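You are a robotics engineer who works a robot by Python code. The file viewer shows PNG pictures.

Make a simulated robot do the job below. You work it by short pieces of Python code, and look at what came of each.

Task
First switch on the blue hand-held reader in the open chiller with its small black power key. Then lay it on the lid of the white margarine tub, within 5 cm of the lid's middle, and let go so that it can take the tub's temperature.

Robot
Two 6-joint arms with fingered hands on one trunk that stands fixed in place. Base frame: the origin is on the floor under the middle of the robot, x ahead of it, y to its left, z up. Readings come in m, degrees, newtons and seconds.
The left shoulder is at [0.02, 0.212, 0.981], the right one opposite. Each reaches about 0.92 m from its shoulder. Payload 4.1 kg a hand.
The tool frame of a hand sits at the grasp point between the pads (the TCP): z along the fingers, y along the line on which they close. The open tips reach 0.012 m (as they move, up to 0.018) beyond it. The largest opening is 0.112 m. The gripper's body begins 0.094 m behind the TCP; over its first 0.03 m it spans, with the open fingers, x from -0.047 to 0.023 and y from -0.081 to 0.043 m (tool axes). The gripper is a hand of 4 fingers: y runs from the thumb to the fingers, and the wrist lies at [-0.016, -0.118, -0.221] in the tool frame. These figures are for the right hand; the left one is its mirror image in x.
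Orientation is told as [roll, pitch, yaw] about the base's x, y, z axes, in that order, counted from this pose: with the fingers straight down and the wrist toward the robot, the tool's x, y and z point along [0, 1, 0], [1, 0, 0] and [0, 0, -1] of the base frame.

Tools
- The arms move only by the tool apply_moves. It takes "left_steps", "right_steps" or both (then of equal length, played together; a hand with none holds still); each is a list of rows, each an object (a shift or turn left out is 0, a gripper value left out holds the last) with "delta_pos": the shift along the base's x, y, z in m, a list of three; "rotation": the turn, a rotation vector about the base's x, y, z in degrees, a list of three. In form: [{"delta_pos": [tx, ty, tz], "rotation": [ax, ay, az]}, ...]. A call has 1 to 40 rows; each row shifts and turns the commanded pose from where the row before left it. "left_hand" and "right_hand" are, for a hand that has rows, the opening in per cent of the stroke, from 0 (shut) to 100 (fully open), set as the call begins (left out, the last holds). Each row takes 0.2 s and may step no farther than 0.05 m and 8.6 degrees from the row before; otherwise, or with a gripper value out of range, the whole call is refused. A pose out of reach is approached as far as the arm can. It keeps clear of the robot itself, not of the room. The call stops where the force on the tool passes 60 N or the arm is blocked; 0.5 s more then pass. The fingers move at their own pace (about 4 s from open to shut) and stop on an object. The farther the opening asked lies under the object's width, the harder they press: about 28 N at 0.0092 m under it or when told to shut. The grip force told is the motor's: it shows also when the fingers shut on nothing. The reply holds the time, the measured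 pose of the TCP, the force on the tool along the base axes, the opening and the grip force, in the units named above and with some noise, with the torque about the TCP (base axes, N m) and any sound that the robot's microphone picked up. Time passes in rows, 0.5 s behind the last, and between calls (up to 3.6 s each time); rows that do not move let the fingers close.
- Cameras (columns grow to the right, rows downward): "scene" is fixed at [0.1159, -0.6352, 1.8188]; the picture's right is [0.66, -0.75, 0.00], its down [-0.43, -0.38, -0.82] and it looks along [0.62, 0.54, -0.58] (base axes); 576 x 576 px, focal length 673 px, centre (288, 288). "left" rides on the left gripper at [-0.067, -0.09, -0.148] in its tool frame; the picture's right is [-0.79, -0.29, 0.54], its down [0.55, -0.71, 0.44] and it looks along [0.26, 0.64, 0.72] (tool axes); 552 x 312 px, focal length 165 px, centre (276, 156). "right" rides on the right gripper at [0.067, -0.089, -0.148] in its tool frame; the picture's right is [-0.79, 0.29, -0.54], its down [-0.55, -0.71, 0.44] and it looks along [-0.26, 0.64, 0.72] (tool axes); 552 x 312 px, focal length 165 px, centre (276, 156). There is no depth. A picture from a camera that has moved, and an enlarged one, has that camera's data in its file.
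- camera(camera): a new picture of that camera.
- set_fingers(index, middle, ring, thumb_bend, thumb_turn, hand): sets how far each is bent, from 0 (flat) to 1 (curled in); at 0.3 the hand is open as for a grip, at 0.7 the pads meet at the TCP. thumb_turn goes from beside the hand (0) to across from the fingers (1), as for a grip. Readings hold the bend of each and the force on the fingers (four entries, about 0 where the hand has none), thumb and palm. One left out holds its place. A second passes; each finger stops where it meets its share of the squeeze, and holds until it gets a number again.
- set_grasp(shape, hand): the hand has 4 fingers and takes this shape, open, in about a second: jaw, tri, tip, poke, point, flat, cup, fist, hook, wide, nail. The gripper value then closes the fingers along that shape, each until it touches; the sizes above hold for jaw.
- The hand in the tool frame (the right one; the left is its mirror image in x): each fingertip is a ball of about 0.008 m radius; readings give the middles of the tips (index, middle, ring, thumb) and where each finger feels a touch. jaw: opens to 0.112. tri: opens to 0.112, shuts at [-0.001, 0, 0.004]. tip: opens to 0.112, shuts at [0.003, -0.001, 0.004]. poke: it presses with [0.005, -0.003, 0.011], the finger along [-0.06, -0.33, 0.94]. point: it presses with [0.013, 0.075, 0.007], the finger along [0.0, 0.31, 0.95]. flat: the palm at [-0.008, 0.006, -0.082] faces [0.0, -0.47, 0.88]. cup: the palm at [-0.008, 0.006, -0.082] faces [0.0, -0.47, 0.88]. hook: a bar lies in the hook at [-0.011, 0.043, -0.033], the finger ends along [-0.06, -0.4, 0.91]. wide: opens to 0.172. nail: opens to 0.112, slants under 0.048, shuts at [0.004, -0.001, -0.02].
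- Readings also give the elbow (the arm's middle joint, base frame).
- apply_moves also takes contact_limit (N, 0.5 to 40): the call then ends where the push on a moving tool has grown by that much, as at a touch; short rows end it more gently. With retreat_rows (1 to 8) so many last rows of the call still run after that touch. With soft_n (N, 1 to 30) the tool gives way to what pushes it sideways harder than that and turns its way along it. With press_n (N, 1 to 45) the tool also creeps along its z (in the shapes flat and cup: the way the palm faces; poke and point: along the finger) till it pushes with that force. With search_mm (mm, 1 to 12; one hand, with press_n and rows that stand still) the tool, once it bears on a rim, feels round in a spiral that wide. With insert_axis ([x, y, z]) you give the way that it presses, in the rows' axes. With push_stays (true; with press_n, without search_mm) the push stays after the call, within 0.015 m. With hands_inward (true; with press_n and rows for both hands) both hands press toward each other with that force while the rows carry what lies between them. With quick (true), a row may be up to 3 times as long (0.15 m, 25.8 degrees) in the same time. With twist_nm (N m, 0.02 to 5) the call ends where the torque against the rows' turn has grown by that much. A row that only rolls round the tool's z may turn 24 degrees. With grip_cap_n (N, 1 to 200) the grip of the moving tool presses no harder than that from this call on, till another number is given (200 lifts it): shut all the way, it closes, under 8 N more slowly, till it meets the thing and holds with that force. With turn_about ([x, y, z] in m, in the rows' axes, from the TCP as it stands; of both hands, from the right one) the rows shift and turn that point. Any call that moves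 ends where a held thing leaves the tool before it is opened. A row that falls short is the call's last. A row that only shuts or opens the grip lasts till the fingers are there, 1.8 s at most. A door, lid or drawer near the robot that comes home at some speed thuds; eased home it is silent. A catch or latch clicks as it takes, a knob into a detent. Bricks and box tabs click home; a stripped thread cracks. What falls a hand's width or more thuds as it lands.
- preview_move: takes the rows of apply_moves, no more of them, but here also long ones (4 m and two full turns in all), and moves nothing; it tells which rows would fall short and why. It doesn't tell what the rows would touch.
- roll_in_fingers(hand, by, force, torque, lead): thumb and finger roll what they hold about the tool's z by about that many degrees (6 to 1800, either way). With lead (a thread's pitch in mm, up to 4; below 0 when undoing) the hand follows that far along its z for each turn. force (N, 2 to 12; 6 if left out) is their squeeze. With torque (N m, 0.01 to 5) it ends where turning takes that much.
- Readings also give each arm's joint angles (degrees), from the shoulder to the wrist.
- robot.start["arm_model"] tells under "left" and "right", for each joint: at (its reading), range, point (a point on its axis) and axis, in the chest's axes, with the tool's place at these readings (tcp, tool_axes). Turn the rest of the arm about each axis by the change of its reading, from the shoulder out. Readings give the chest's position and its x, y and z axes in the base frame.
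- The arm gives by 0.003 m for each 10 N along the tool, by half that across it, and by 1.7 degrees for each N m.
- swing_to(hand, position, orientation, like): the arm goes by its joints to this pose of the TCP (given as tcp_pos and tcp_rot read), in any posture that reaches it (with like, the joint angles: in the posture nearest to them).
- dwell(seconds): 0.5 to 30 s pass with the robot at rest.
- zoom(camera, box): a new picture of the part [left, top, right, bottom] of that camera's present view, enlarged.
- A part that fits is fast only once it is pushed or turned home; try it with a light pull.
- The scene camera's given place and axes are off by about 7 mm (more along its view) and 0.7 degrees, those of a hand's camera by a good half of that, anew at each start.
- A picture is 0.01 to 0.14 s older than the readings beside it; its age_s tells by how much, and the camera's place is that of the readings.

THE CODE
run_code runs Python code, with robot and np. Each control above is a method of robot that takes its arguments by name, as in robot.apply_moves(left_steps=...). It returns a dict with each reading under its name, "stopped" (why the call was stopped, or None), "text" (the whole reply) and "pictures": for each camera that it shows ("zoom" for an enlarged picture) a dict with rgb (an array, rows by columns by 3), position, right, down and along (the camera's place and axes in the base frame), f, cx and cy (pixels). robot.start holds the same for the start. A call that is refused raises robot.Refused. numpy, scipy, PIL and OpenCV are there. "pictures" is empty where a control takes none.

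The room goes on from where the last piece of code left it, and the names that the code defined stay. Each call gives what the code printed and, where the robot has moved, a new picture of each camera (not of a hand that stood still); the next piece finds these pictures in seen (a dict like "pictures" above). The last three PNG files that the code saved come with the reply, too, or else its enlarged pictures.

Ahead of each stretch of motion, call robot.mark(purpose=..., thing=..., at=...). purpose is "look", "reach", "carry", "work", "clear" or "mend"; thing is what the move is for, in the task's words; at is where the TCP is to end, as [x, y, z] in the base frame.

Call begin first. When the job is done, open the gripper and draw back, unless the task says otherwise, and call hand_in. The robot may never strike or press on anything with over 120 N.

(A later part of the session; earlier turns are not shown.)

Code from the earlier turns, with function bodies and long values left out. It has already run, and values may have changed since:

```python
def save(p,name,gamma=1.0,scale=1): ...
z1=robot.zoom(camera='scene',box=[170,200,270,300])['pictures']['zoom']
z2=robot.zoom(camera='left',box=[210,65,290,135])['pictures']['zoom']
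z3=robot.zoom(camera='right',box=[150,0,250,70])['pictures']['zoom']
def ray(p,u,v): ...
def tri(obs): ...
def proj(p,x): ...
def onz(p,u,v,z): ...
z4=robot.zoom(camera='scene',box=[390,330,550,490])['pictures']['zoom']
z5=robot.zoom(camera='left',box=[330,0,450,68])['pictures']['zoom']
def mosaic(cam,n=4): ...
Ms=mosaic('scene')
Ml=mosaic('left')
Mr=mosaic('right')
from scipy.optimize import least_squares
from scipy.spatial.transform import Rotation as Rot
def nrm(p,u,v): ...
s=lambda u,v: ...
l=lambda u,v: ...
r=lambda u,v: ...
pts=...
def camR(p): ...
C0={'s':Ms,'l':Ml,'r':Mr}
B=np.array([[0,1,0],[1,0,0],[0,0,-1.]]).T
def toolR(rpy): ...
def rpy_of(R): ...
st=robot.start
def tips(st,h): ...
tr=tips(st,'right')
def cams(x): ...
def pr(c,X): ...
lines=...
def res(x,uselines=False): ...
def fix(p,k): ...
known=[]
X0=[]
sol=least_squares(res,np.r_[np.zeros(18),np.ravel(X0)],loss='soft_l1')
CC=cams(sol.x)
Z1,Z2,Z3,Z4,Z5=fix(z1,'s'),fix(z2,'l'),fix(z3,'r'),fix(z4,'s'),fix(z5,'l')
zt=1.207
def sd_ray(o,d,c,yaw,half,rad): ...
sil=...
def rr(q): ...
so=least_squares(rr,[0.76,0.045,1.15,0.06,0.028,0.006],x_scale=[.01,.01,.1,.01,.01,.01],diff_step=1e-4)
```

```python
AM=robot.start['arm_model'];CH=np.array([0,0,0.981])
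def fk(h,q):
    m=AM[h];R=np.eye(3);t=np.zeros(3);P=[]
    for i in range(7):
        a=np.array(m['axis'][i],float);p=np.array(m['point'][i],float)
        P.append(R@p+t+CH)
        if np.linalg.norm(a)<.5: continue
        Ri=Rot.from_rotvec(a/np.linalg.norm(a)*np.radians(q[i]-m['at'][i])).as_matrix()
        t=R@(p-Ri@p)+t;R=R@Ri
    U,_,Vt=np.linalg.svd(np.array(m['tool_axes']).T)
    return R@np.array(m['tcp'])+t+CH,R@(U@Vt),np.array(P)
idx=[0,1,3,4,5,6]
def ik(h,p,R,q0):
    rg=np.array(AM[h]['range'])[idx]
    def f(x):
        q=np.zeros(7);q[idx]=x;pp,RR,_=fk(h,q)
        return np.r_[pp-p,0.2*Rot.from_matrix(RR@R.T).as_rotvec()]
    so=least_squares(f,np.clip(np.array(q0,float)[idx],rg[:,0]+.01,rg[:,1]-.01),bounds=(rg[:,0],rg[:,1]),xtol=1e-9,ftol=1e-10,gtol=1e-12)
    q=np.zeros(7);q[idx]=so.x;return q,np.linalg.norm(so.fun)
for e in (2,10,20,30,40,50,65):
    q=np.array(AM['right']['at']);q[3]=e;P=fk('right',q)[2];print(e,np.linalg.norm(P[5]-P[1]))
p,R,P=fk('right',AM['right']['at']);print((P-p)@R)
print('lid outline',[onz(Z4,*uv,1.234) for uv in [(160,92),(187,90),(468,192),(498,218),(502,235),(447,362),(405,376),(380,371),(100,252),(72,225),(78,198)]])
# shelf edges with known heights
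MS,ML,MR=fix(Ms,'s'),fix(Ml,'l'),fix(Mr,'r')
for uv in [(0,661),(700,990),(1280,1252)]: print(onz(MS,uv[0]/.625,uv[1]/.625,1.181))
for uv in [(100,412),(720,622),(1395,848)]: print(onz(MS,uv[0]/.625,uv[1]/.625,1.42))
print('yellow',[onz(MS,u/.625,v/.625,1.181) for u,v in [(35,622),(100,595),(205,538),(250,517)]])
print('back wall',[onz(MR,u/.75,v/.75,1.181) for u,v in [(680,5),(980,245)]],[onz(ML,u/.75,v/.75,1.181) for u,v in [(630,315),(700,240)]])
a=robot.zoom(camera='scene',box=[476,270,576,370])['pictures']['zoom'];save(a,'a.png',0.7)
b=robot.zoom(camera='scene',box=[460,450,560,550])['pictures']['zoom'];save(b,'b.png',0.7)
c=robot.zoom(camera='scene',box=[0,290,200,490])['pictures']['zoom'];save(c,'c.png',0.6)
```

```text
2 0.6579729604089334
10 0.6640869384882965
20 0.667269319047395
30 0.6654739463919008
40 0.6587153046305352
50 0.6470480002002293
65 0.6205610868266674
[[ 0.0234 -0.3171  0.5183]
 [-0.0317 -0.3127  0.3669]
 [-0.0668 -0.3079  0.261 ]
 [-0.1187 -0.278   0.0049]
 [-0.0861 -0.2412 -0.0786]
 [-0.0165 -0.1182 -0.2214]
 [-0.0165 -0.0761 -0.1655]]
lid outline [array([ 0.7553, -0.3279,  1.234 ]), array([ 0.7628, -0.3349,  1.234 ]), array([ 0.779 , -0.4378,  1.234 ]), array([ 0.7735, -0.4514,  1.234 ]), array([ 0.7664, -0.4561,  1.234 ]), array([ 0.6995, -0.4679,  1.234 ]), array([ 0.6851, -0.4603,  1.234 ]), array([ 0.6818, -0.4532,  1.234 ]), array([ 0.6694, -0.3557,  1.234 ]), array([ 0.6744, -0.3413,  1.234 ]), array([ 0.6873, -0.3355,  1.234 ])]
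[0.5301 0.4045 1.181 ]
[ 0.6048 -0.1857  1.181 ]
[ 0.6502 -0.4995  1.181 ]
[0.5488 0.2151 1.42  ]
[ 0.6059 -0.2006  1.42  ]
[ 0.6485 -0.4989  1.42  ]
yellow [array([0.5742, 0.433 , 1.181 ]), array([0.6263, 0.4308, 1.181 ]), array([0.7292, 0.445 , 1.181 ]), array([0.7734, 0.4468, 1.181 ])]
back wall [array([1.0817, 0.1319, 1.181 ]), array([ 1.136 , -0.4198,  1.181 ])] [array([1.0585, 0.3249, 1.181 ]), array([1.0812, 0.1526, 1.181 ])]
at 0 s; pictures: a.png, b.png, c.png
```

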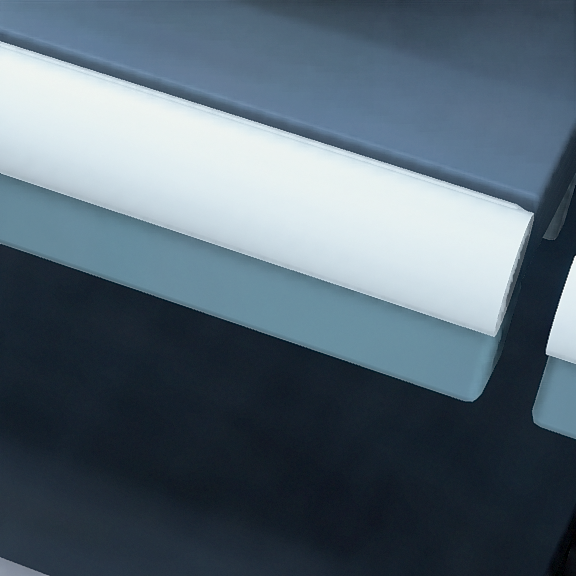

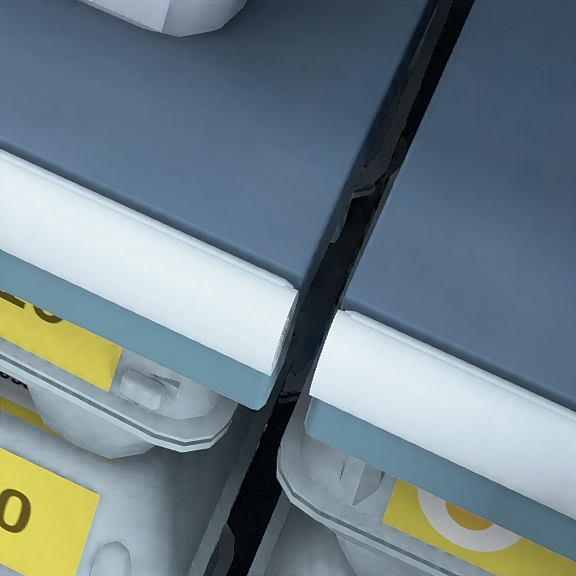

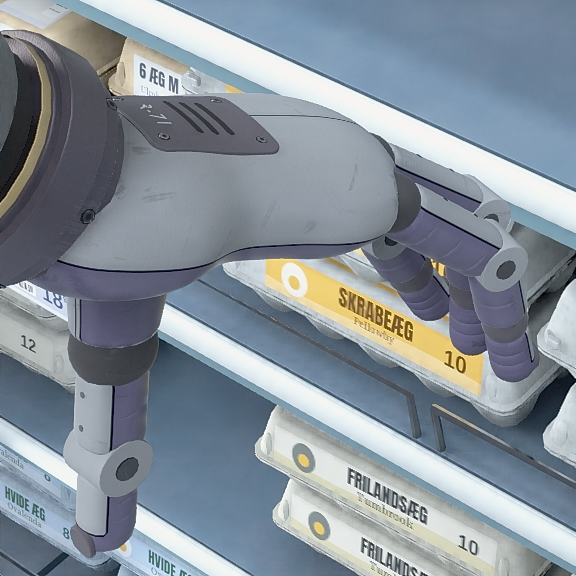

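```python
from scipy.optimize import minimize
SH=np.array([0.02,-0.2119,0.981]);WT=np.array([-0.0165,-0.1182,-0.2214])
zs=1.181;yawR=np.radians(66.6)
A_=np.array([np.cos(yawR),np.sin(yawR),0]);W_=np.array([np.sin(yawR),-np.cos(yawR),0]);U_=np.array([0,0,1.])
E0=np.array([0.7642,0.0509,zs]);RR_=np.array([W_,A_,U_]).T   # reader frame: w,a,up
def ftip(k,y):
    if k==3:
        return np.array([0,y,0.0025+0.006*(1-((y+0.0365)/0.0275)**2)])
    t=(y-0.008)/0.056
    x=[0.007+0.005*t,-0.011,-0.029-0.005*t][k]
    return np.array([x,y,[0.004,0.004,0][k]+0.006*(1-((y-0.036)/0.028)**2)])
def unpack(x):
    R=Rot.from_rotvec(x[3:6]).as_matrix()@Rg0;p=x[:3]
    T,M,Rn=[RR_.T@(p+R@ftip(k,y)-E0) for k,y in ((3,x[6]),(1,x[7]),(2,x[8]))]
    return p,R,T,M,Rn
xx=RR_@np.array([-0.246,0.714,0.656]);yy=RR_@np.array([0.962,0.094,0.258])
U,_,Vt=np.linalg.svd(np.array([xx,yy,np.cross(xx,yy)]).T);Rg0=U@Vt
for dmax in (0.655,0.662):
  for hM in (0.019,0.022,0.025):
    def ineq(x):
        p,R,T,M,Rn=unpack(x)
        return 100*np.array([dmax-np.linalg.norm(p+R@WT-SH),T[2]-0.0095,Rn[2]-0.0095,hM-M[2],0.02-T[2],M[1]-T[1],T[1]-Rn[1],-0.012-x[6]])
    def eq(x):
        p,R,T,M,Rn=unpack(x);return 100*np.array([T[0]+0.039,M[0]-0.039,Rn[0]-0.039])
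    so=minimize(lambda x:-100*unpack(x)[2][1],np.r_[0.76,0.1,1.195,0,0,0,-0.012,0.064,0.06],constraints=[dict(type='ineq',fun=ineq),dict(type='eq',fun=eq)],method='SLSQP',options=dict(maxiter=300))
    p,R,T,M,Rn=unpack(so.x)
    print(dmax,hM,so.success,'p',p,'rpy',rpy_of(R),'y',so.x[6:],'\n  T',T,'M',M,'R',Rn,'W',p+R@WT,'\n  axes',(RR_.T@R).T.ravel(),ik('right',p,R,[-20,40,0,40,-40,60,40]))
```

```text
0.655 0.019 True p [0.7845 0.0026 1.208 ] rpy [ 49.3606 -15.5165 -21.0013] y [-0.0789 -0.0013 -0.0045] 
  T [-0.039  -0.0439  0.0095] M [ 0.039  -0.0439  0.019 ] R [ 0.039  -0.0594  0.0095] W [ 0.5812 -0.1109  1.3032] 
  axes [-0.2301  0.6422  0.7312  0.9627  0.0403  0.2675  0.1423  0.7655 -0.6276] (array([-25.3995,  51.5874,   0.    ,  38.5084, -27.9729,  28.6779,
        61.2699]), np.float64(2.311514304759506e-13))
0.655 0.022 True p [0.7978 0.0541 1.2116] rpy [ 58.6289 -17.6991 -22.0933] y [-0.0717  0.0064  0.0022] 
  T [-0.039   0.0136  0.0095] M [0.039  0.0136 0.022 ] R [ 0.039  -0.0006  0.0095] W [ 0.5906 -0.0751  1.2721] 
  axes [-0.2714  0.5145  0.8134  0.9524  0.0217  0.304   0.1388  0.8572 -0.4959] (array([-26.575 ,  54.9796,   0.    ,  41.0278, -35.2109,  16.1606,
        74.0716]), np.float64(4.329944503755913e-16))
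0.655 0.025 True p [0.8038 0.0957 1.2125] rpy [ 66.6364 -19.617  -22.7238] y [-0.0615  0.0171  0.0118] 
  T [-0.039   0.0594  0.0095] M [0.039  0.0594 0.025 ] R [0.039  0.0469 0.0095] W [ 0.5976 -0.0453  1.2412] 
  axes [-0.3129  0.3929  0.8647  0.9419  0.0111  0.3357  0.1223  0.9195 -0.3735] (array([-26.9648,  59.493 ,   0.    ,  39.7247, -43.5235,   6.9397,
        86.1984]), np.float64(0.003530726005506704))
0.662 0.019 True p [0.7904 0.0157 1.208 ] rpy [ 49.4309 -15.5287 -21.0229] y [-0.0791 -0.0015 -0.0047] 
  T [-0.039  -0.0296  0.0095] M [ 0.039  -0.0296  0.019 ] R [ 0.039  -0.0451  0.0095] W [ 0.5871 -0.0979  1.303 ] 
  axes [-0.2302  0.6414  0.7319  0.9627  0.04    0.2677  0.1425  0.7662 -0.6266] (array([-26.3309,  56.8601,   0.    ,  27.4982, -25.1699,  34.1736,
        57.981 ]), np.float64(7.416524439513987e-16))
0.662 0.022 True p [0.803  0.0659 1.2117] rpy [ 58.6839 -17.7051 -22.1098] y [-0.0719  0.0062  0.0021] 
  T [-0.039   0.0264  0.0095] M [0.039  0.0264 0.022 ] R [0.039  0.0122 0.0095] W [ 0.5958 -0.0633  1.2719] 
  axes [-0.2714  0.5138  0.8138  0.9524  0.0215  0.3041  0.1388  0.8577 -0.4951] (array([-27.6616,  60.3039,   0.    ,  28.8641, -27.6395,  22.5363,
        66.1443]), np.float64(2.096692132046709e-15))
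0.662 0.025 True p [0.8086 0.1066 1.2125] rpy [ 66.6859 -19.6203 -22.7378] y [-0.0616  0.017   0.0117] 
  T [-0.039   0.0713  0.0095] M [0.039  0.0713 0.025 ] R [0.039  0.0587 0.0095] W [ 0.6024 -0.0345  1.2411] 
  axes [-0.3129  0.3922  0.865   0.9419  0.0109  0.3358  0.1223  0.9198 -0.3728] (array([-27.6518,  62.0682,   0.    ,  35.7639, -45.238 ,   8.2067,
        88.0133]), np.float64(0.0005201972675485556))
at 0 s; pictures: none, as the robot has not moved
```

```python
def solve_grasp(dmax,hM,mode,slack=0.0,hT=0.0095):
    def ineq(x):
        p,R,T,M,Rn=unpack(x)
        return 100*np.array([dmax-np.linalg.norm(p+R@WT-SH),T[2]-hT,Rn[2]-0.0095,hM-M[2],0.02-T[2],M[1]-T[1]+slack,T[1]-Rn[1]])
    def eq(x):
        p,R,T,M,Rn=unpack(x);return 100*np.array([T[0]+0.039,M[0]-0.039,Rn[0]-0.039,(x[6]+(x[7]+x[8])/2) if mode=='sym' else x[6]-mode])
    so=minimize(lambda x:-100*unpack(x)[2][1],np.r_[0.76,0.1,1.195,0,0,0,-0.03,0.044,0.04],constraints=[dict(type='ineq',fun=ineq),dict(type='eq',fun=eq)],method='SLSQP',options=dict(maxiter=300))
    return so
for mode in ('sym',-0.014,-0.06):
  for hM in (0.022,0.024):
    for slack in (0,0.01):
        so=solve_grasp(0.662,hM,mode,slack);p,R,T,M,Rn=unpack(so.x)
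        print(mode,hM,slack,'p',p,'rpy',np.round(rpy_of(R),1),'T',T[1:],'M',M[1:],'R',Rn[1:],'Wz',round((p+R@WT)[2],3),'up',R[2])
cur=robot.start
def pose(c,h='right'): return np.array(c[h+'_tcp_pos']),toolR(c[h+'_tcp_rot'])
def row(p0,R0,p1,R1): return dict(delta_pos=[float(v) for v in p1-p0],rotation=[float(v) for v in np.degrees(Rot.from_matrix(R1@R0.T).as_rotvec())])
so=solve_grasp(0.655,0.023,'sym');p,R,T,M,Rn=unpack(so.x)
p0,R0=pose(cur)
pm=np.array([0.53,-0.06,1.26])
rows=[row(p0,R0,pm,R),row(pm,R,p-0.02*A_,R)]+[dict(delta_pos=list(0.005*A_))]*14
print(robot.preview_move(right_steps=rows)['text'])
print([round(np.linalg.norm(p+(0.005*i-0.02)*A_+R@WT-SH),4) for i in range(15)])
```

```text
sym 0.022 0 p [0.7652 0.0625 1.2064] rpy [ 44.7 -15.5 -18.4] T [0.0139 0.0095] M [0.0139 0.022 ] R [-0.0034  0.0095] Wz 1.315 up [ 0.6776  0.2671 -0.6852]
sym 0.022 0.01 p [0.7703 0.0739 1.2065] rpy [ 46.4 -15.5 -25.9] T [0.0313 0.0095] M [0.0213 0.022 ] R [0.0042 0.0095] Wz 1.311 up [ 0.6972  0.2677 -0.665 ]
sym 0.024 0 p [0.7777 0.0922 1.2069] rpy [ 51.1 -17.4 -19.1] T [0.0472 0.0095] M [0.0472 0.024 ] R [0.0314 0.0095] Wz 1.292 up [ 0.7425  0.2989 -0.5995]
sym 0.024 0.01 p [0.7828 0.1041 1.2069] rpy [ 52.9 -17.4 -26.7] T [0.065  0.0095] M [0.055 0.024] R [0.0395 0.0095] Wz 1.286 up [ 0.7614  0.2989 -0.5753]
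-0.014 0.022 0 p [0.7394 0.0592 1.1973] rpy [ 35.8 -13.5 -16.6] T [-0.0011  0.0095] M [-0.0011  0.022 ] R [-0.0207  0.0095] Wz 1.335 up [ 0.5691  0.234  -0.7883]
-0.014 0.022 0.01 p [0.7462 0.0754 1.1972] rpy [ 39.1 -13.6 -24.1] T [0.0183 0.0095] M [0.0083 0.022 ] R [-0.0112  0.0095] Wz 1.326 up [ 0.6135  0.2359 -0.7536]
-0.014 0.024 0 p [0.7511 0.0865 1.1975] rpy [ 40.8 -15.4 -16.9] T [0.029  0.0095] M [0.029 0.024] R [0.0107 0.0095] Wz 1.317 up [ 0.6298  0.266  -0.7298]
-0.014 0.024 0.01 p [0.7575 0.1021 1.1973] rpy [ 44.1 -15.5 -24.4] T [0.0476 0.0095] M [0.0376 0.024 ] R [0.0195 0.0095] Wz 1.308 up [ 0.6705  0.2674 -0.692 ]
-0.06 0.022 0 p [0.79   0.0659 1.2104] rpy [ 53.6 -17.1 -20.6] T [0.0246 0.0095] M [0.0246 0.022 ] R [0.0093 0.0095] Wz 1.289 up [ 0.7695  0.2933 -0.5673]
-0.06 0.022 0.01 p [0.7932 0.0747 1.2104] rpy [ 53.7 -17.  -28.1] T [0.0413 0.0095] M [0.0313 0.022 ] R [0.0163 0.0095] Wz 1.289 up [ 0.7704  0.2922 -0.5666]
-0.06 0.024 0 p [0.8019 0.0946 1.2117] rpy [ 61.5 -18.8 -21.8] T [0.0571 0.0095] M [0.0571 0.024 ] R [0.0434 0.0095] Wz 1.26 up [ 0.8322  0.3217 -0.4516]
-0.06 0.024 0.01 p [0.8057 0.1052 1.2116] rpy [ 62.  -18.7 -29.3] T [0.0757 0.0095] M [0.0657 0.024 ] R [0.0525 0.0095] Wz 1.258 up [ 0.8362  0.3203 -0.4452]
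right hand would fall short: row 11, 12, 13, 14, 15, 16 (row 11: the arm is stretched; short by 0.006 m and 0.0 degrees; no clear posture reaches the last pose from here; it does with the tool turned by [19.0, -21.0, -9.0] degrees about the base axes)
right fingertips at the last pose, as now bent (base frame): [[0.846, 0.105, 1.231], [0.846, 0.088, 1.215], [0.844, 0.069, 1.201], [0.729, 0.134, 1.187]]
[np.float64(0.6441), np.float64(0.6468), np.float64(0.6495), np.float64(0.6522), np.float64(0.655), np.float64(0.6578), np.float64(0.6606), np.float64(0.6635), np.float64(0.6663), np.float64(0.6692), np.float64(0.6722), np.float64(0.6751), np.float64(0.6781), np.float64(0.6811), np.float64(0.6841)]
at 0 s; pictures: scene
```

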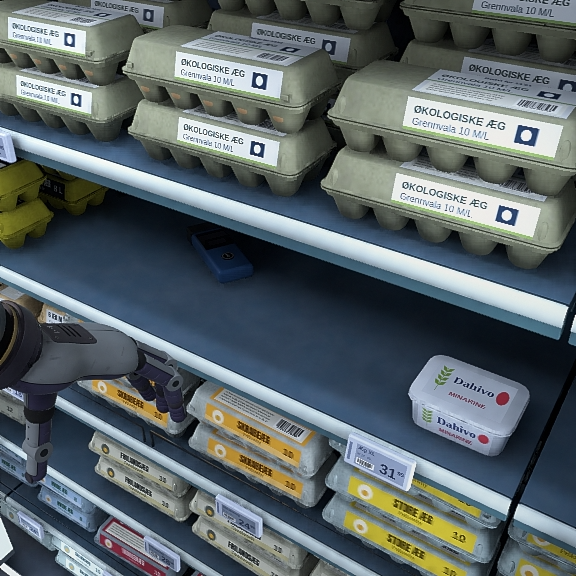

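```python
so=solve_grasp(0.660,0.024,'sym',0.005);pG,RG,T,M,Rn=unpack(so.x)
print(pG,rpy_of(RG),T,M,Rn,so.x[6:],(RR_.T@RG).T)
KEY=np.array([0.781,0.089,1.209])
def ss(t): t=np.clip(t,0,1);return t*t*(3-2*t)
def bez(P,t):
    P=[np.array(p,float) for p in P]
    while len(P)>1: P=[a+(b-a)*t for a,b in zip(P,P[1:])]
    return P[0]
def slerp(R0,R1,t): return Rot.from_rotvec(Rot.from_matrix(R1@R0.T).as_rotvec()*t).as_matrix()@R0
def rows_of(p0,R0,path):
    out=[]
    for p,R in path: out.append(row(p0,R0,p,R));p0,R0=p,R
    return out
def shelf_d(c,r):
    dep=(c[0]-(0.571-0.133*c[1]))*0.991
    o=[]
    for lo,hi in ((1.135,1.182),(1.413,1.70)):
        dz=max(lo-c[2],c[2]-hi,0);o.append(np.hypot(max(-dep,0),dz)-r)
    return o
def spheres(p,R,P,y=0.048):
    S={'cam':([0.067,-0.089,-0.148],0.032),'wrist':(WT,0.06),'flange':([-0.0165,-0.072,-0.16],0.052),'palm':([-0.013,-0.03,-0.115],0.04),'knuck':([-0.013,0.02,-0.09],0.04),
       'T':(ftip(3,-y),0.009),'R':(ftip(2,y),0.009),'I':(ftip(0,y),0.009)}
    o={k:(p+R@np.array(c),r) for k,(c,r) in S.items()}
    o['fore']=((P[4]+P[5])/2,0.055);o['elbow']=(P[3],0.07);return o
def check(path,q,y=0.048):
    for p,R in path:
        q,e=ik('right',p,R,q);P=fk('right',q)[2];S=spheres(p,R,P,y)
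        D={k:shelf_d(*v) for k,v in S.items()}
        lo=min(D,key=lambda k:D[k][0]);up=min(D,key=lambda k:D[k][1])
        print(np.round(p,3),np.round(q[idx]),'err %.4f reach %.3f'%(e,np.linalg.norm(p+R@WT-SH)),'elb',np.round(P[3],2),lo,'%.3f'%D[lo][0],up,'%.3f'%D[up][1])
    return q
yo=0.048
pH=KEY+np.array([0,0,0.008+0.016])-RG@ftip(2,yo)
p0,R0=pose(cur);N=20
ease=lambda t:0.35*t+0.65*ss(t)
path=[(bez([p0,[0.42,-0.15,1.25],[0.58,-0.01,1.24],pH],ease(i/N)),slerp(R0,RG,ease(min(1,i/12)))) for i in range(1,N+1)]
check(path,cur['right_joint angles'])
rows=rows_of(p0,R0,path)
print(max(np.linalg.norm(r_['delta_pos']) for r_ in rows),max(np.linalg.norm(r_['rotation']) for r_ in rows))
print(robot.preview_move(right_steps=rows)['text'])
```

```text
[0.7794 0.0962 1.2069] [ 52.0247 -17.429  -22.8944] [-0.039   0.054   0.0095] [0.039 0.049 0.024] [0.039  0.0334 0.0095] [-0.0382  0.0405  0.036 ] [[-0.2415  0.6132  0.7521]
 [ 0.9541  0.0084  0.2995]
 [ 0.1773  0.7899 -0.5871]]
[ 0.34  -0.202  1.341] [-54.   0.  69. -43.  98.  42.] err 0.0000 reach 0.611 elb [ 0.04 -0.31  1.34] I 0.247 knuck 0.201
[ 0.349 -0.196  1.333] [-53.  -2.  74. -42.  93.  45.] err 0.0000 reach 0.599 elb [ 0.03 -0.32  1.34] I 0.235 knuck 0.195
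[ 0.36  -0.188  1.323] [-52.  -4.  79. -41.  86.  49.] err 0.0000 reach 0.584 elb [ 0.03 -0.33  1.33] I 0.221 knuck 0.188
[ 0.374 -0.178  1.312] [-50.  -6.  86. -40.  78.  54.] err 0.0000 reach 0.566 elb [ 0.02 -0.34  1.33] I 0.204 knuck 0.179
[ 0.39  -0.166  1.301] [-47.  -8.  92. -41.  68.  59.] err 0.0000 reach 0.546 elb [ 0.01 -0.35  1.33] I 0.185 knuck 0.168
[ 0.41  -0.151  1.29 ] [-45.  -8.  98. -42.  58.  65.] err 0.0000 reach 0.526 elb [ 0.01 -0.35  1.33] R 0.164 knuck 0.156
[ 0.431 -0.134  1.281] [-42.  -8. 104. -45.  47.  73.] err 0.0000 reach 0.507 elb [ 0.01 -0.35  1.33] R 0.138 knuck 0.143
[ 0.456 -0.114  1.272] [-39.  -7. 109. -52.  37.  83.] err 0.0000 reach 0.491 elb [ 0.01 -0.35  1.33] R 0.111 knuck 0.129
[ 0.482 -0.093  1.264] [-35.  -4. 113. -63.  27.  97.] err 0.0000 reach 0.480 elb [ 0.03 -0.34  1.33] R 0.085 knuck 0.115
[ 0.509 -0.07   1.258] [-31.  -1. 115. -82.  20. 118.] err 0.0000 reach 0.476 elb [ 0.05 -0.32  1.34] R 0.062 knuck 0.101
[ 0.537 -0.046  1.253] [ -27.    4.  114. -104.   16.  140.] err 0.0000 reach 0.480 elb [ 0.08 -0.31  1.34] R 0.049 knuck 0.090
[ 0.566 -0.022  1.249] [ -26.   10.  110. -117.   15.  155.] err 0.0000 reach 0.492 elb [ 0.11 -0.3   1.33] R 0.045 knuck 0.082
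[0.594 0.002 1.247] [ -27.   15.  104. -115.   16.  153.] err 0.0000 reach 0.515 elb [ 0.14 -0.28  1.33] T 0.039 knuck 0.078
[0.622 0.026 1.246] [ -28.   21.   98. -110.   17.  149.] err 0.0000 reach 0.539 elb [ 0.17 -0.25  1.32] T 0.036 cam 0.078
[0.648 0.049 1.245] [ -30.   26.   91. -104.   18.  143.] err 0.0000 reach 0.563 elb [ 0.19 -0.23  1.31] T 0.035 cam 0.055
[0.672 0.069 1.245] [-31.  32.  84. -96.  19. 135.] err 0.0000 reach 0.587 elb [ 0.21 -0.2   1.3 ] T 0.035 cam 0.038
[0.694 0.088 1.245] [-33.  37.  75. -87.  20. 126.] err 0.0000 reach 0.609 elb [ 0.23 -0.18  1.29] T 0.035 cam 0.028
[0.712 0.103 1.245] [-34.  42.  66. -77.  22. 116.] err 0.0000 reach 0.628 elb [ 0.25 -0.15  1.27] T 0.035 cam 0.025
[0.727 0.116 1.246] [-35.  47.  57. -67.  24. 106.] err 0.0000 reach 0.643 elb [ 0.26 -0.13  1.25] T 0.036 cam 0.025
[0.737 0.125 1.246] [-36.  51.  48. -59.  27.  97.] err 0.0000 reach 0.655 elb [ 0.27 -0.11  1.24] T 0.036 cam 0.024
0.03781480219401715 6.0223890532056
every row is in reach
right fingertips at the last pose, as now bent (base frame): [[0.795, 0.113, 1.272], [0.795, 0.097, 1.255], [0.793, 0.079, 1.24], [0.682, 0.151, 1.226]]
at 0 s; pictures: scene
```

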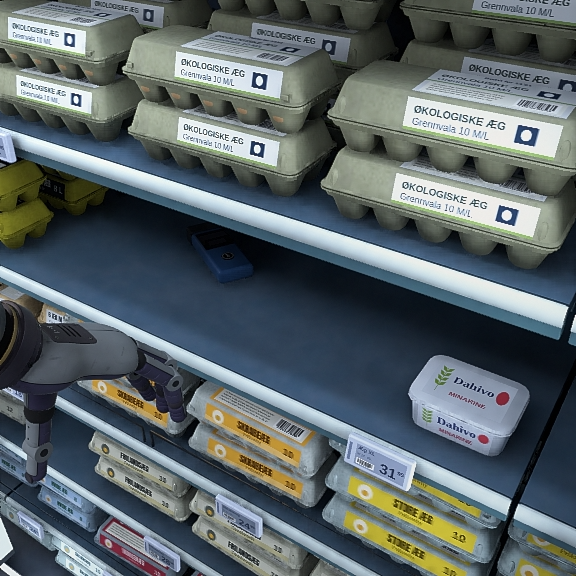

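```python
path=[(bez([p0,[0.44,-0.14,1.26],[0.58,-0.01,1.235],pH],ease(i/N)),slerp(R0,RG,ease(min(1,i/17)))) for i in range(1,N+1)]
check(path,cur['right_joint angles'])
rows=rows_of(p0,R0,path)
print(robot.preview_move(right_steps=rows)['text'])
```

```text
[ 0.341 -0.201  1.342] [-54.   1.  68. -43.  99.  41.] err 0.0000 reach 0.614 elb [ 0.05 -0.31  1.34] I 0.246 knuck 0.199
[ 0.351 -0.195  1.334] [-53.   0.  71. -42.  95.  43.] err 0.0000 reach 0.606 elb [ 0.04 -0.31  1.34] I 0.233 knuck 0.190
[ 0.364 -0.186  1.325] [-51.  -0.  75. -41.  90.  46.] err 0.0000 reach 0.596 elb [ 0.04 -0.32  1.34] I 0.217 knuck 0.179
[ 0.38  -0.175  1.315] [-50.  -1.  79. -40.  84.  49.] err 0.0000 reach 0.585 elb [ 0.04 -0.32  1.34] I 0.199 knuck 0.166
[ 0.398 -0.162  1.304] [-48.  -1.  83. -40.  77.  52.] err 0.0000 reach 0.574 elb [ 0.04 -0.32  1.34] I 0.178 knuck 0.151
[ 0.418 -0.147  1.294] [-46.  -1.  86. -40.  70.  56.] err 0.0000 reach 0.563 elb [ 0.04 -0.32  1.34] I 0.156 knuck 0.135
[ 0.44  -0.129  1.284] [-44.   0.  90. -41.  62.  60.] err 0.0000 reach 0.553 elb [ 0.05 -0.32  1.34] I 0.133 knuck 0.118
[ 0.464 -0.11   1.275] [-42.   2.  93. -43.  55.  65.] err 0.0000 reach 0.545 elb [ 0.05 -0.31  1.34] R 0.108 knuck 0.102
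[ 0.49  -0.089  1.267] [-40.   4.  95. -45.  47.  71.] err 0.0000 reach 0.539 elb [ 0.07 -0.3   1.34] R 0.083 knuck 0.086
[ 0.516 -0.066  1.26 ] [-39.   7.  96. -50.  40.  78.] err 0.0000 reach 0.536 elb [ 0.08 -0.29  1.34] R 0.063 knuck 0.073
[ 0.544 -0.043  1.254] [-37.  10.  97. -56.  34.  87.] err 0.0000 reach 0.537 elb [ 0.1  -0.28  1.34] R 0.053 knuck 0.065
[ 0.571 -0.019  1.25 ] [-36.  14.  97. -64.  28.  97.] err 0.0000 reach 0.541 elb [ 0.12 -0.26  1.34] R 0.048 knuck 0.062
[0.598 0.004 1.247] [-34.  18.  95. -73.  24. 108.] err 0.0000 reach 0.549 elb [ 0.14 -0.25  1.33] T 0.039 knuck 0.065
[0.625 0.027 1.245] [-33.  23.  92. -81.  22. 118.] err 0.0000 reach 0.561 elb [ 0.17 -0.23  1.32] T 0.035 cam 0.065
[0.65  0.049 1.244] [-32.  28.  88. -87.  20. 125.] err 0.0000 reach 0.575 elb [ 0.19 -0.22  1.31] T 0.034 cam 0.048
[0.673 0.07  1.244] [-32.  32.  82. -89.  20. 128.] err 0.0000 reach 0.591 elb [ 0.21 -0.2   1.3 ] T 0.034 cam 0.035
[0.694 0.088 1.244] [-33.  37.  75. -87.  20. 127.] err 0.0000 reach 0.608 elb [ 0.23 -0.18  1.29] T 0.034 cam 0.028
[0.712 0.104 1.245] [-34.  42.  67. -77.  22. 116.] err 0.0000 reach 0.628 elb [ 0.25 -0.15  1.27] T 0.035 cam 0.026
[0.727 0.116 1.245] [-35.  47.  57. -67.  24. 106.] err 0.0000 reach 0.643 elb [ 0.26 -0.13  1.25] T 0.036 cam 0.025
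[0.737 0.125 1.246] [-36.  51.  48. -59.  27.  97.] err 0.0000 reach 0.655 elb [ 0.27 -0.11  1.24] T 0.036 cam 0.024
every row is in reach
right fingertips at the last pose, as now bent (base frame): [[0.795, 0.113, 1.272], [0.795, 0.098, 1.255], [0.793, 0.08, 1.24], [0.682, 0.151, 1.226]]
at 0 s; pictures: scene
```

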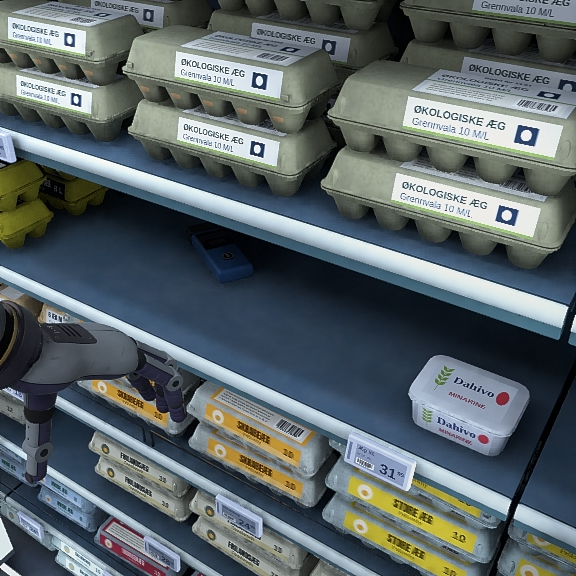

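```python
robot.mark(purpose='reach',thing='power key of the blue hand-held reader',at=[float(v) for v in pH])
cur=robot.apply_moves(right_steps=rows,right_hand=72)
cmd=(pH.copy(),RG.copy())
print(cur['text']);print(tips(cur,'right'))
def zoomat(cam,X,half,name,g=0.55):
    p=robot.camera(camera=cam)['pictures'][cam];u,v=proj(p,X);H,W=p['rgb'].shape[:2];hv=half*H/W
    u=np.clip(u,half,W-half);v=np.clip(v,hv,H-hv)
    z=robot.zoom(camera=cam,box=[float(u-half),float(v-hv),float(u+half),float(v+hv)])['pictures']['zoom'];save(z,name,g,1.5 if cam=='scene' else 2);return z
hs=zoomat('scene',KEY+[0,0,0.015],70,'hs.png');hl=zoomat('left',KEY,46,'hl.png');hr=zoomat('right',KEY+[0,0,0.01],92,'hr.png')
```

```text
t: 4.5
left_tcp_pos: [0.3027, 0.1052, 1.3486]
left_tcp_rot: [0.0, 0.0, -4.5]
left_wrist_force: [0.0, 0.1, -0.1]
left_ft_torque: [0.01, -0.03, 0.02]
left_width: 0.1115
left_finger_force: 0.1
left_shape: jaw
left_bend: [0.3, 0.3, 0.3, 0.3, 0.97]
left_finger forces: [0.1, 0.0, 0.0, 0.0, 0.0, 0.0]
left_fingertips: [[-0.0113, 0.0621, 0.0037], [0.0108, 0.064, 0.0042], [0.0338, 0.064, 0.0004], [0.0006, -0.0633, 0.0019]]
left_joint angles: [-67.4, 6.1, 0.0, 66.3, -41.1, 102.4, 45.0]
left_elbow: [0.0496, 0.2723, 1.349]
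right_tcp_pos: [0.7352, 0.1267, 1.2465]
right_tcp_rot: [52.2, -17.5, -23.0]
right_wrist_force: [-0.5, -0.1, 1.0]
right_ft_torque: [-0.01, 0.03, -0.01]
right_width: 0.0802
right_finger_force: 0.0
right_shape: jaw
right_bend: [0.42, 0.41, 0.41, 0.41, 0.99]
right_finger forces: [0.0, 0.1, 0.1, 0.0, 0.0, 0.0]
right_fingertips: [[0.0102, 0.0468, 0.0045], [-0.0106, 0.0482, 0.0037], [-0.0329, 0.0494, -0.0008], [0.0009, -0.0492, 0.003]]
right_joint angles: [-36.4, 50.8, 0.0, 48.8, -59.9, 27.0, 98.1]
right_elbow: [0.2691, -0.109, 1.2368]
right joints allow a turn about the tool's z of: [10.0, -10.0]
chest position: [0.0001, 0.0003, 0.9808]
chest axes: [[1.0, -0.0001, 0.0], [0.0001, 1.0, 0.0], [0.0, 0.0, 1.0]]
[[0.7787 0.1189 1.2656]
 [0.7791 0.1042 1.2508]
 [0.7775 0.0862 1.237 ]
 [0.6935 0.1476 1.2306]]
at 4 s; pictures: scene, right, hs.png, hl.png, hr.png
```

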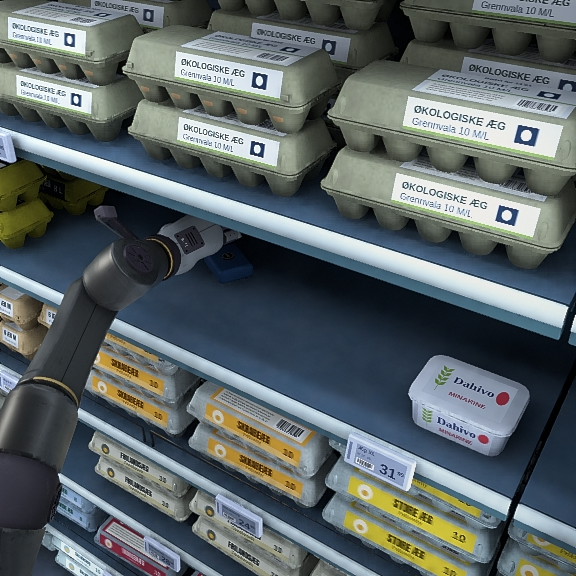

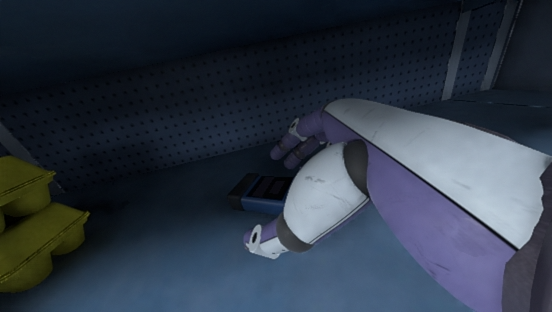

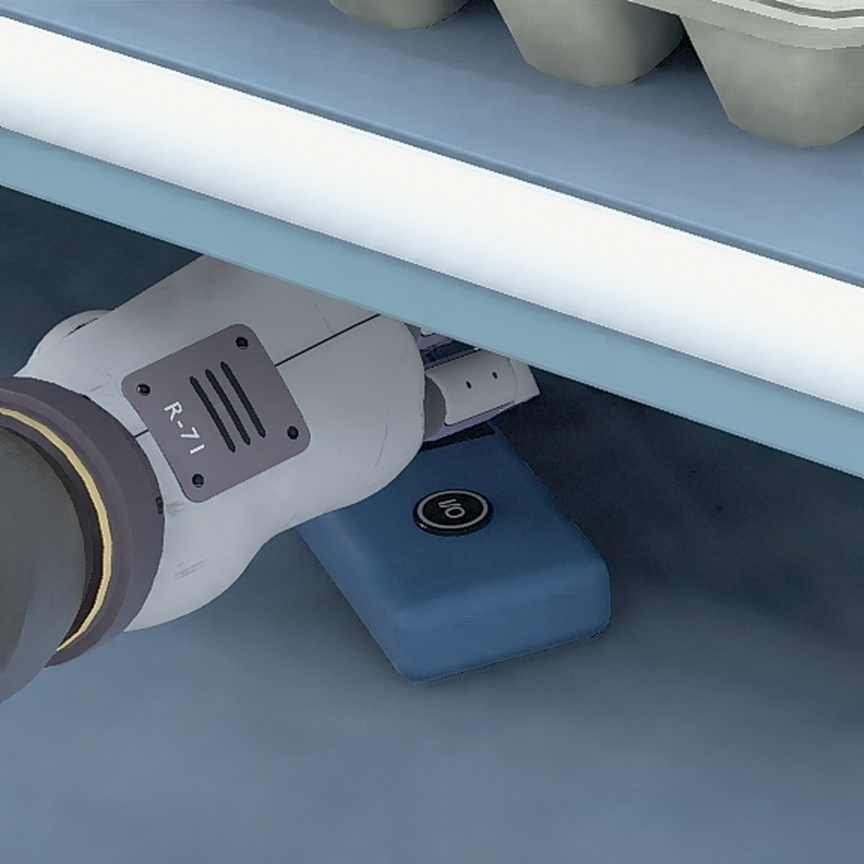

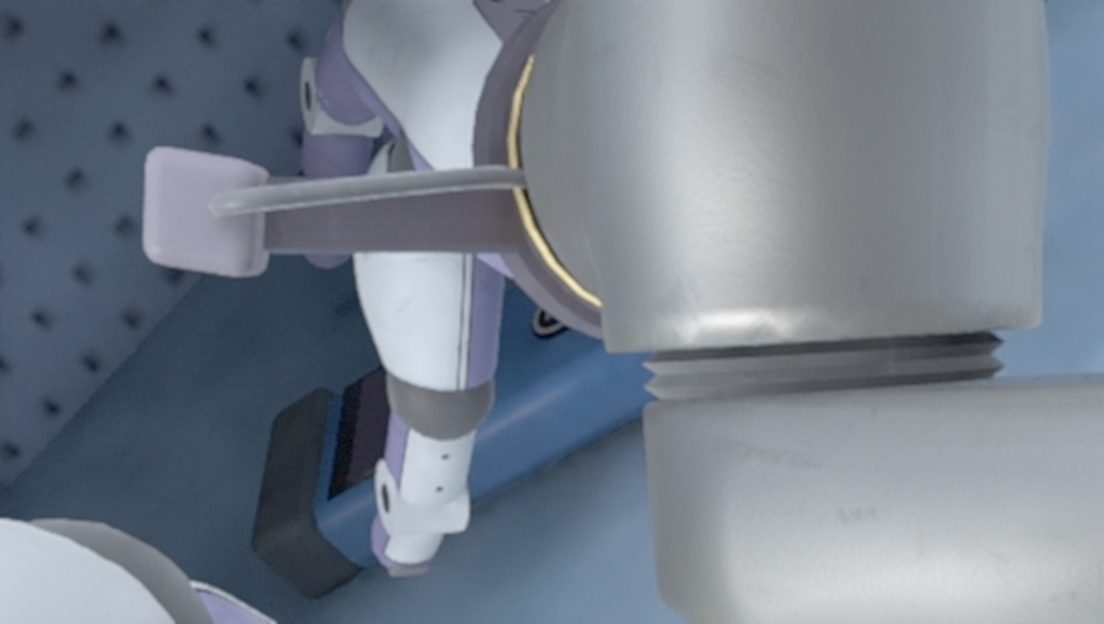

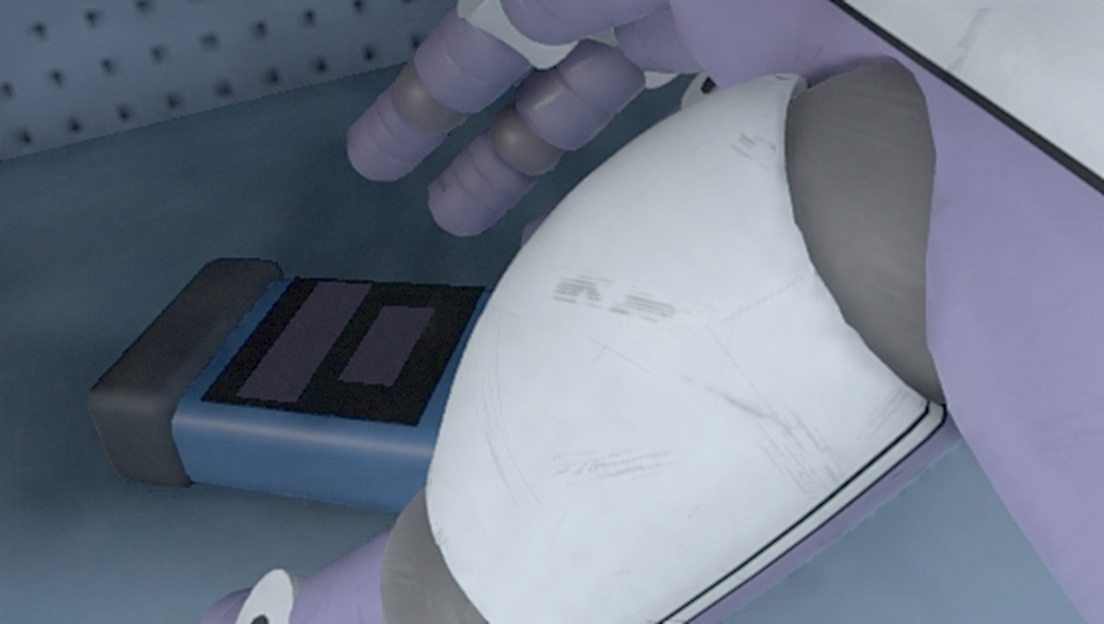

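```python
pS,RS=pose(robot.start);p1,R1=pose(cur)
C0['h']=hr
hh=lambda u,v:('h',nrm(hr,u/2,v/2))
pts2=[list(o) for o in pts]
pts2[1].append(hh(418,424));pts2[2].append(hh(485,287))
pts2+=[[('s',nrm(z1,145,202)),hh(202,402),('l',nrm(hl,328/2,500/2))],[('s',nrm(z1,303,163)),hh(295,278)]]
pts2[7]=[pts2[7][0],pts2[7][2]]
del pts2[12]
tr=tips(cur,'right')
known=[(tr[0],hh(381,148),0.003),(tr[1],hh(463,203),0.003)]
def cams(x):
    out={}
    for i,k in enumerate('slr'):
        out[k]=(np.array(C0[k]['position'])+x[6*i:6*i+3],Rot.from_rotvec(x[6*i+3:6*i+6]).as_matrix()@camR(C0[k]))
    D=R1@RS.T
    out['h']=(np.array(hr['position'])+D@x[12:15],Rot.from_rotvec(D@x[15:18]).as_matrix()@camR(hr))
    return out
ptsold=pts;pts=pts2
X0=[tri([(dict(C0[k],f=1,cx=0,cy=0),n[0],n[1]) for k,n in o])[0] for o in pts]
sol=least_squares(res,np.r_[np.zeros(18),np.ravel(X0)],loss='soft_l1')
print(sol.x[:18].reshape(3,6));print(np.round(sol.fun,1))
XX=sol.x[18:].reshape(-1,3);print(XX[[0,1,2,-2,-1]])
CC=cams(sol.x);CX=sol.x[:18].copy()
def fixr(p,c):
    D=pose(c)[1]@RS.T;q=dict(p);q['position']=np.array(p['position'])+D@CX[12:15]
    q['right'],q['down'],q['along']=(Rot.from_rotvec(D@CX[15:18]).as_matrix()@camR(p)).T;return q
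Z1,Z2,Z3,Z4,Z5=fix(z1,'s'),fix(z2,'l'),fix(z3,'r'),fix(z4,'s'),fix(z5,'l');HR=fixr(hr,cur)
zt=XX[[1,2,-2,-1],2].mean()-0.0004
sil=[(Z1,u,v) for u,v in [(150,287),(200,357),(250,428),(283,471),(300,481),(350,469),(400,456),(450,443),(473,433),(480,415),(479,385),(470,362),(440,323),(400,273),(360,225)]]
sil+=[(Z2,u,v) for u,v in [(240,208),(290,180),(340,152),(356,140),(358,115),(355,93),(343,79),(320,90),(280,114),(240,136)]]
sil+=[(Z3,u,v) for u,v in [(150,42),(200,97),(250,153),(275,177),(310,178),(340,177),(349,160),(349,143),(320,107),(290,72)]]
sil+=[(HR,u/2,v/2) for u,v in [(200,482),(300,496),(400,509)]]
so=least_squares(rr,[0.76,0.045,1.15,0.06,0.028,0.006],x_scale=[.01,.01,.1,.01,.01,.01],diff_step=1e-4);print(zt,so.x,np.degrees(so.x[2]),np.round(so.fun*1000,1))
print('head end',onz(HR,95/2,385/2,zt),onz(HR,205/2,263/2,zt))
```

```text
[[ 0.0028  0.0163  0.0023 -0.0025  0.0053 -0.0028]
 [ 0.0008 -0.0024  0.0001 -0.0103  0.0047  0.0016]
 [ 0.0023 -0.0053 -0.005  -0.0004  0.0026  0.0033]]
[ 0.6  3.5  0.5 -0.3  0.7 -0.3  0.3 -0.9  0.  -2.2  1.   0.3  0.9 -2.
 -1.9 -0.1  0.6  0.7  0.1  0.2 -0.2 -0.2 -0.1 -0.  -0.1 -0.4  0.2 -0.4
 -0.2  0.4 -0.1  0.   0.2 -0.6  0.5 -0.3 -1.1  0.5 -0.  -0.1 -0.1 -0.1
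  0.1  0.   0.1  0.6  0.1 -0.6  0.1  0.4  0.  -0.4  0.2  0.2  0.4 -0.2
 -0.5 -0.6 -0.1  0.2  0.1 -0.2 -0.  -0.5 -0.   1.   1.6  0.8 -0.7  3.2
 -1.6 -0.4  1.8 -0.8  0.3 -0.5  2.2  2.9  0.1 -0.4 -0.   0.3  0.5  0.1
 -0.1 -1.   0.1 -0.4 -0.6 -0.5 -0.3  1.3  0.3  1.1  0.  -0.7 -0.2 -1.1
 -0.1  0.8 -0.1 -1.2 -0.1  1.9 -0.1 -0.9 -0.1  1.1 -0.2 -0.2  0.1 -0.
 -0.1 -0.1  0.1 -0.   0.3  0.6 -0.4 -0.   0.1  0.2 -0.2 -0.  -0.2  0.4
  0.  -0.3  0.1  0.3 -0.   0.3 -0.1 -0.1  0.7  1.2  0.1 -1.2]
[[0.7695 0.0813 1.2107]
 [0.7593 0.1228 1.2094]
 [0.8074 0.1025 1.2092]
 [0.7803 0.174  1.2091]
 [0.8285 0.1541 1.2092]]
1.2088081559174053 [0.7538 0.0449 1.1704 0.0611 0.0242 0.0047] 67.06104644750748 [ 0.4  0.3  0.3 -0.2 -0.1  0.3  0.4  0.6 -0.2 -0.2 -0.1 -0.3  0.1  0.2
 -0.   0.  -0.5 -1.  -0.9  0.5 -0.  -0.3 -0.1 -0.2  1.2  1.1  0.1 -0.5
 -0.4  0.4  0.1  0.2 -0.6  0.3  0.4  0.4 -0.1 -0.7]
head end [0.7949 0.2043 1.2088] [0.8468 0.183  1.2088]
at 4 s; pictures: none, as the robot has not moved
```

```python
pn=robot.camera(camera='right')['pictures']['right']
print(hr['position'],pn['position'],cur['pictures'].get('right',{}).get('position'),hr['along'],pn['along'])
print(RS.T@(Mr['position']-pS),R1.T@(hr['position']-p1),RS.T@camR(Mr),R1.T@camR(hr))
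g1=zoomat('right',(tr[0]+tr[1])/2,35,'g1.png',0.5)
g2=zoomat('left',tr[3],20,'g2.png',0.7)
g3=zoomat('left',p1+R1@np.array([-0.015,-0.02,-0.13]),46,'g3.png',0.7)
for z,k,T_ in ((g1,'h',tr[:2]),(g2,'l',tr[3:])):
    print([2*proj(z,t) for t in T_],[2*proj(fix(z,k),t) for t in T_])
```

```text
[0.5865 0.1073 1.3582] [0.5865 0.1073 1.3582] None [ 0.9036  0.0621 -0.4239] [ 0.9036  0.0621 -0.4239]
[ 0.0669 -0.0906 -0.1491] [ 0.0683 -0.0897 -0.1491] [[-0.793  -0.5525 -0.2568]
 [ 0.286  -0.7098  0.6437]
 [-0.5379  0.437   0.7209]] [[-0.7918 -0.5527 -0.2599]
 [ 0.2854 -0.7111  0.6426]
 [-0.54    0.4347  0.7208]]
[array([449.0806, 251.5343]), array([653.4762, 371.2639])] [array([429.7556, 213.0474]), array([640.8707, 338.2953])]
[array([552.6603, 311.5597])] [array([505.5589, 315.285 ])]
at 4 s; pictures: g1.png, g2.png, g3.png
```

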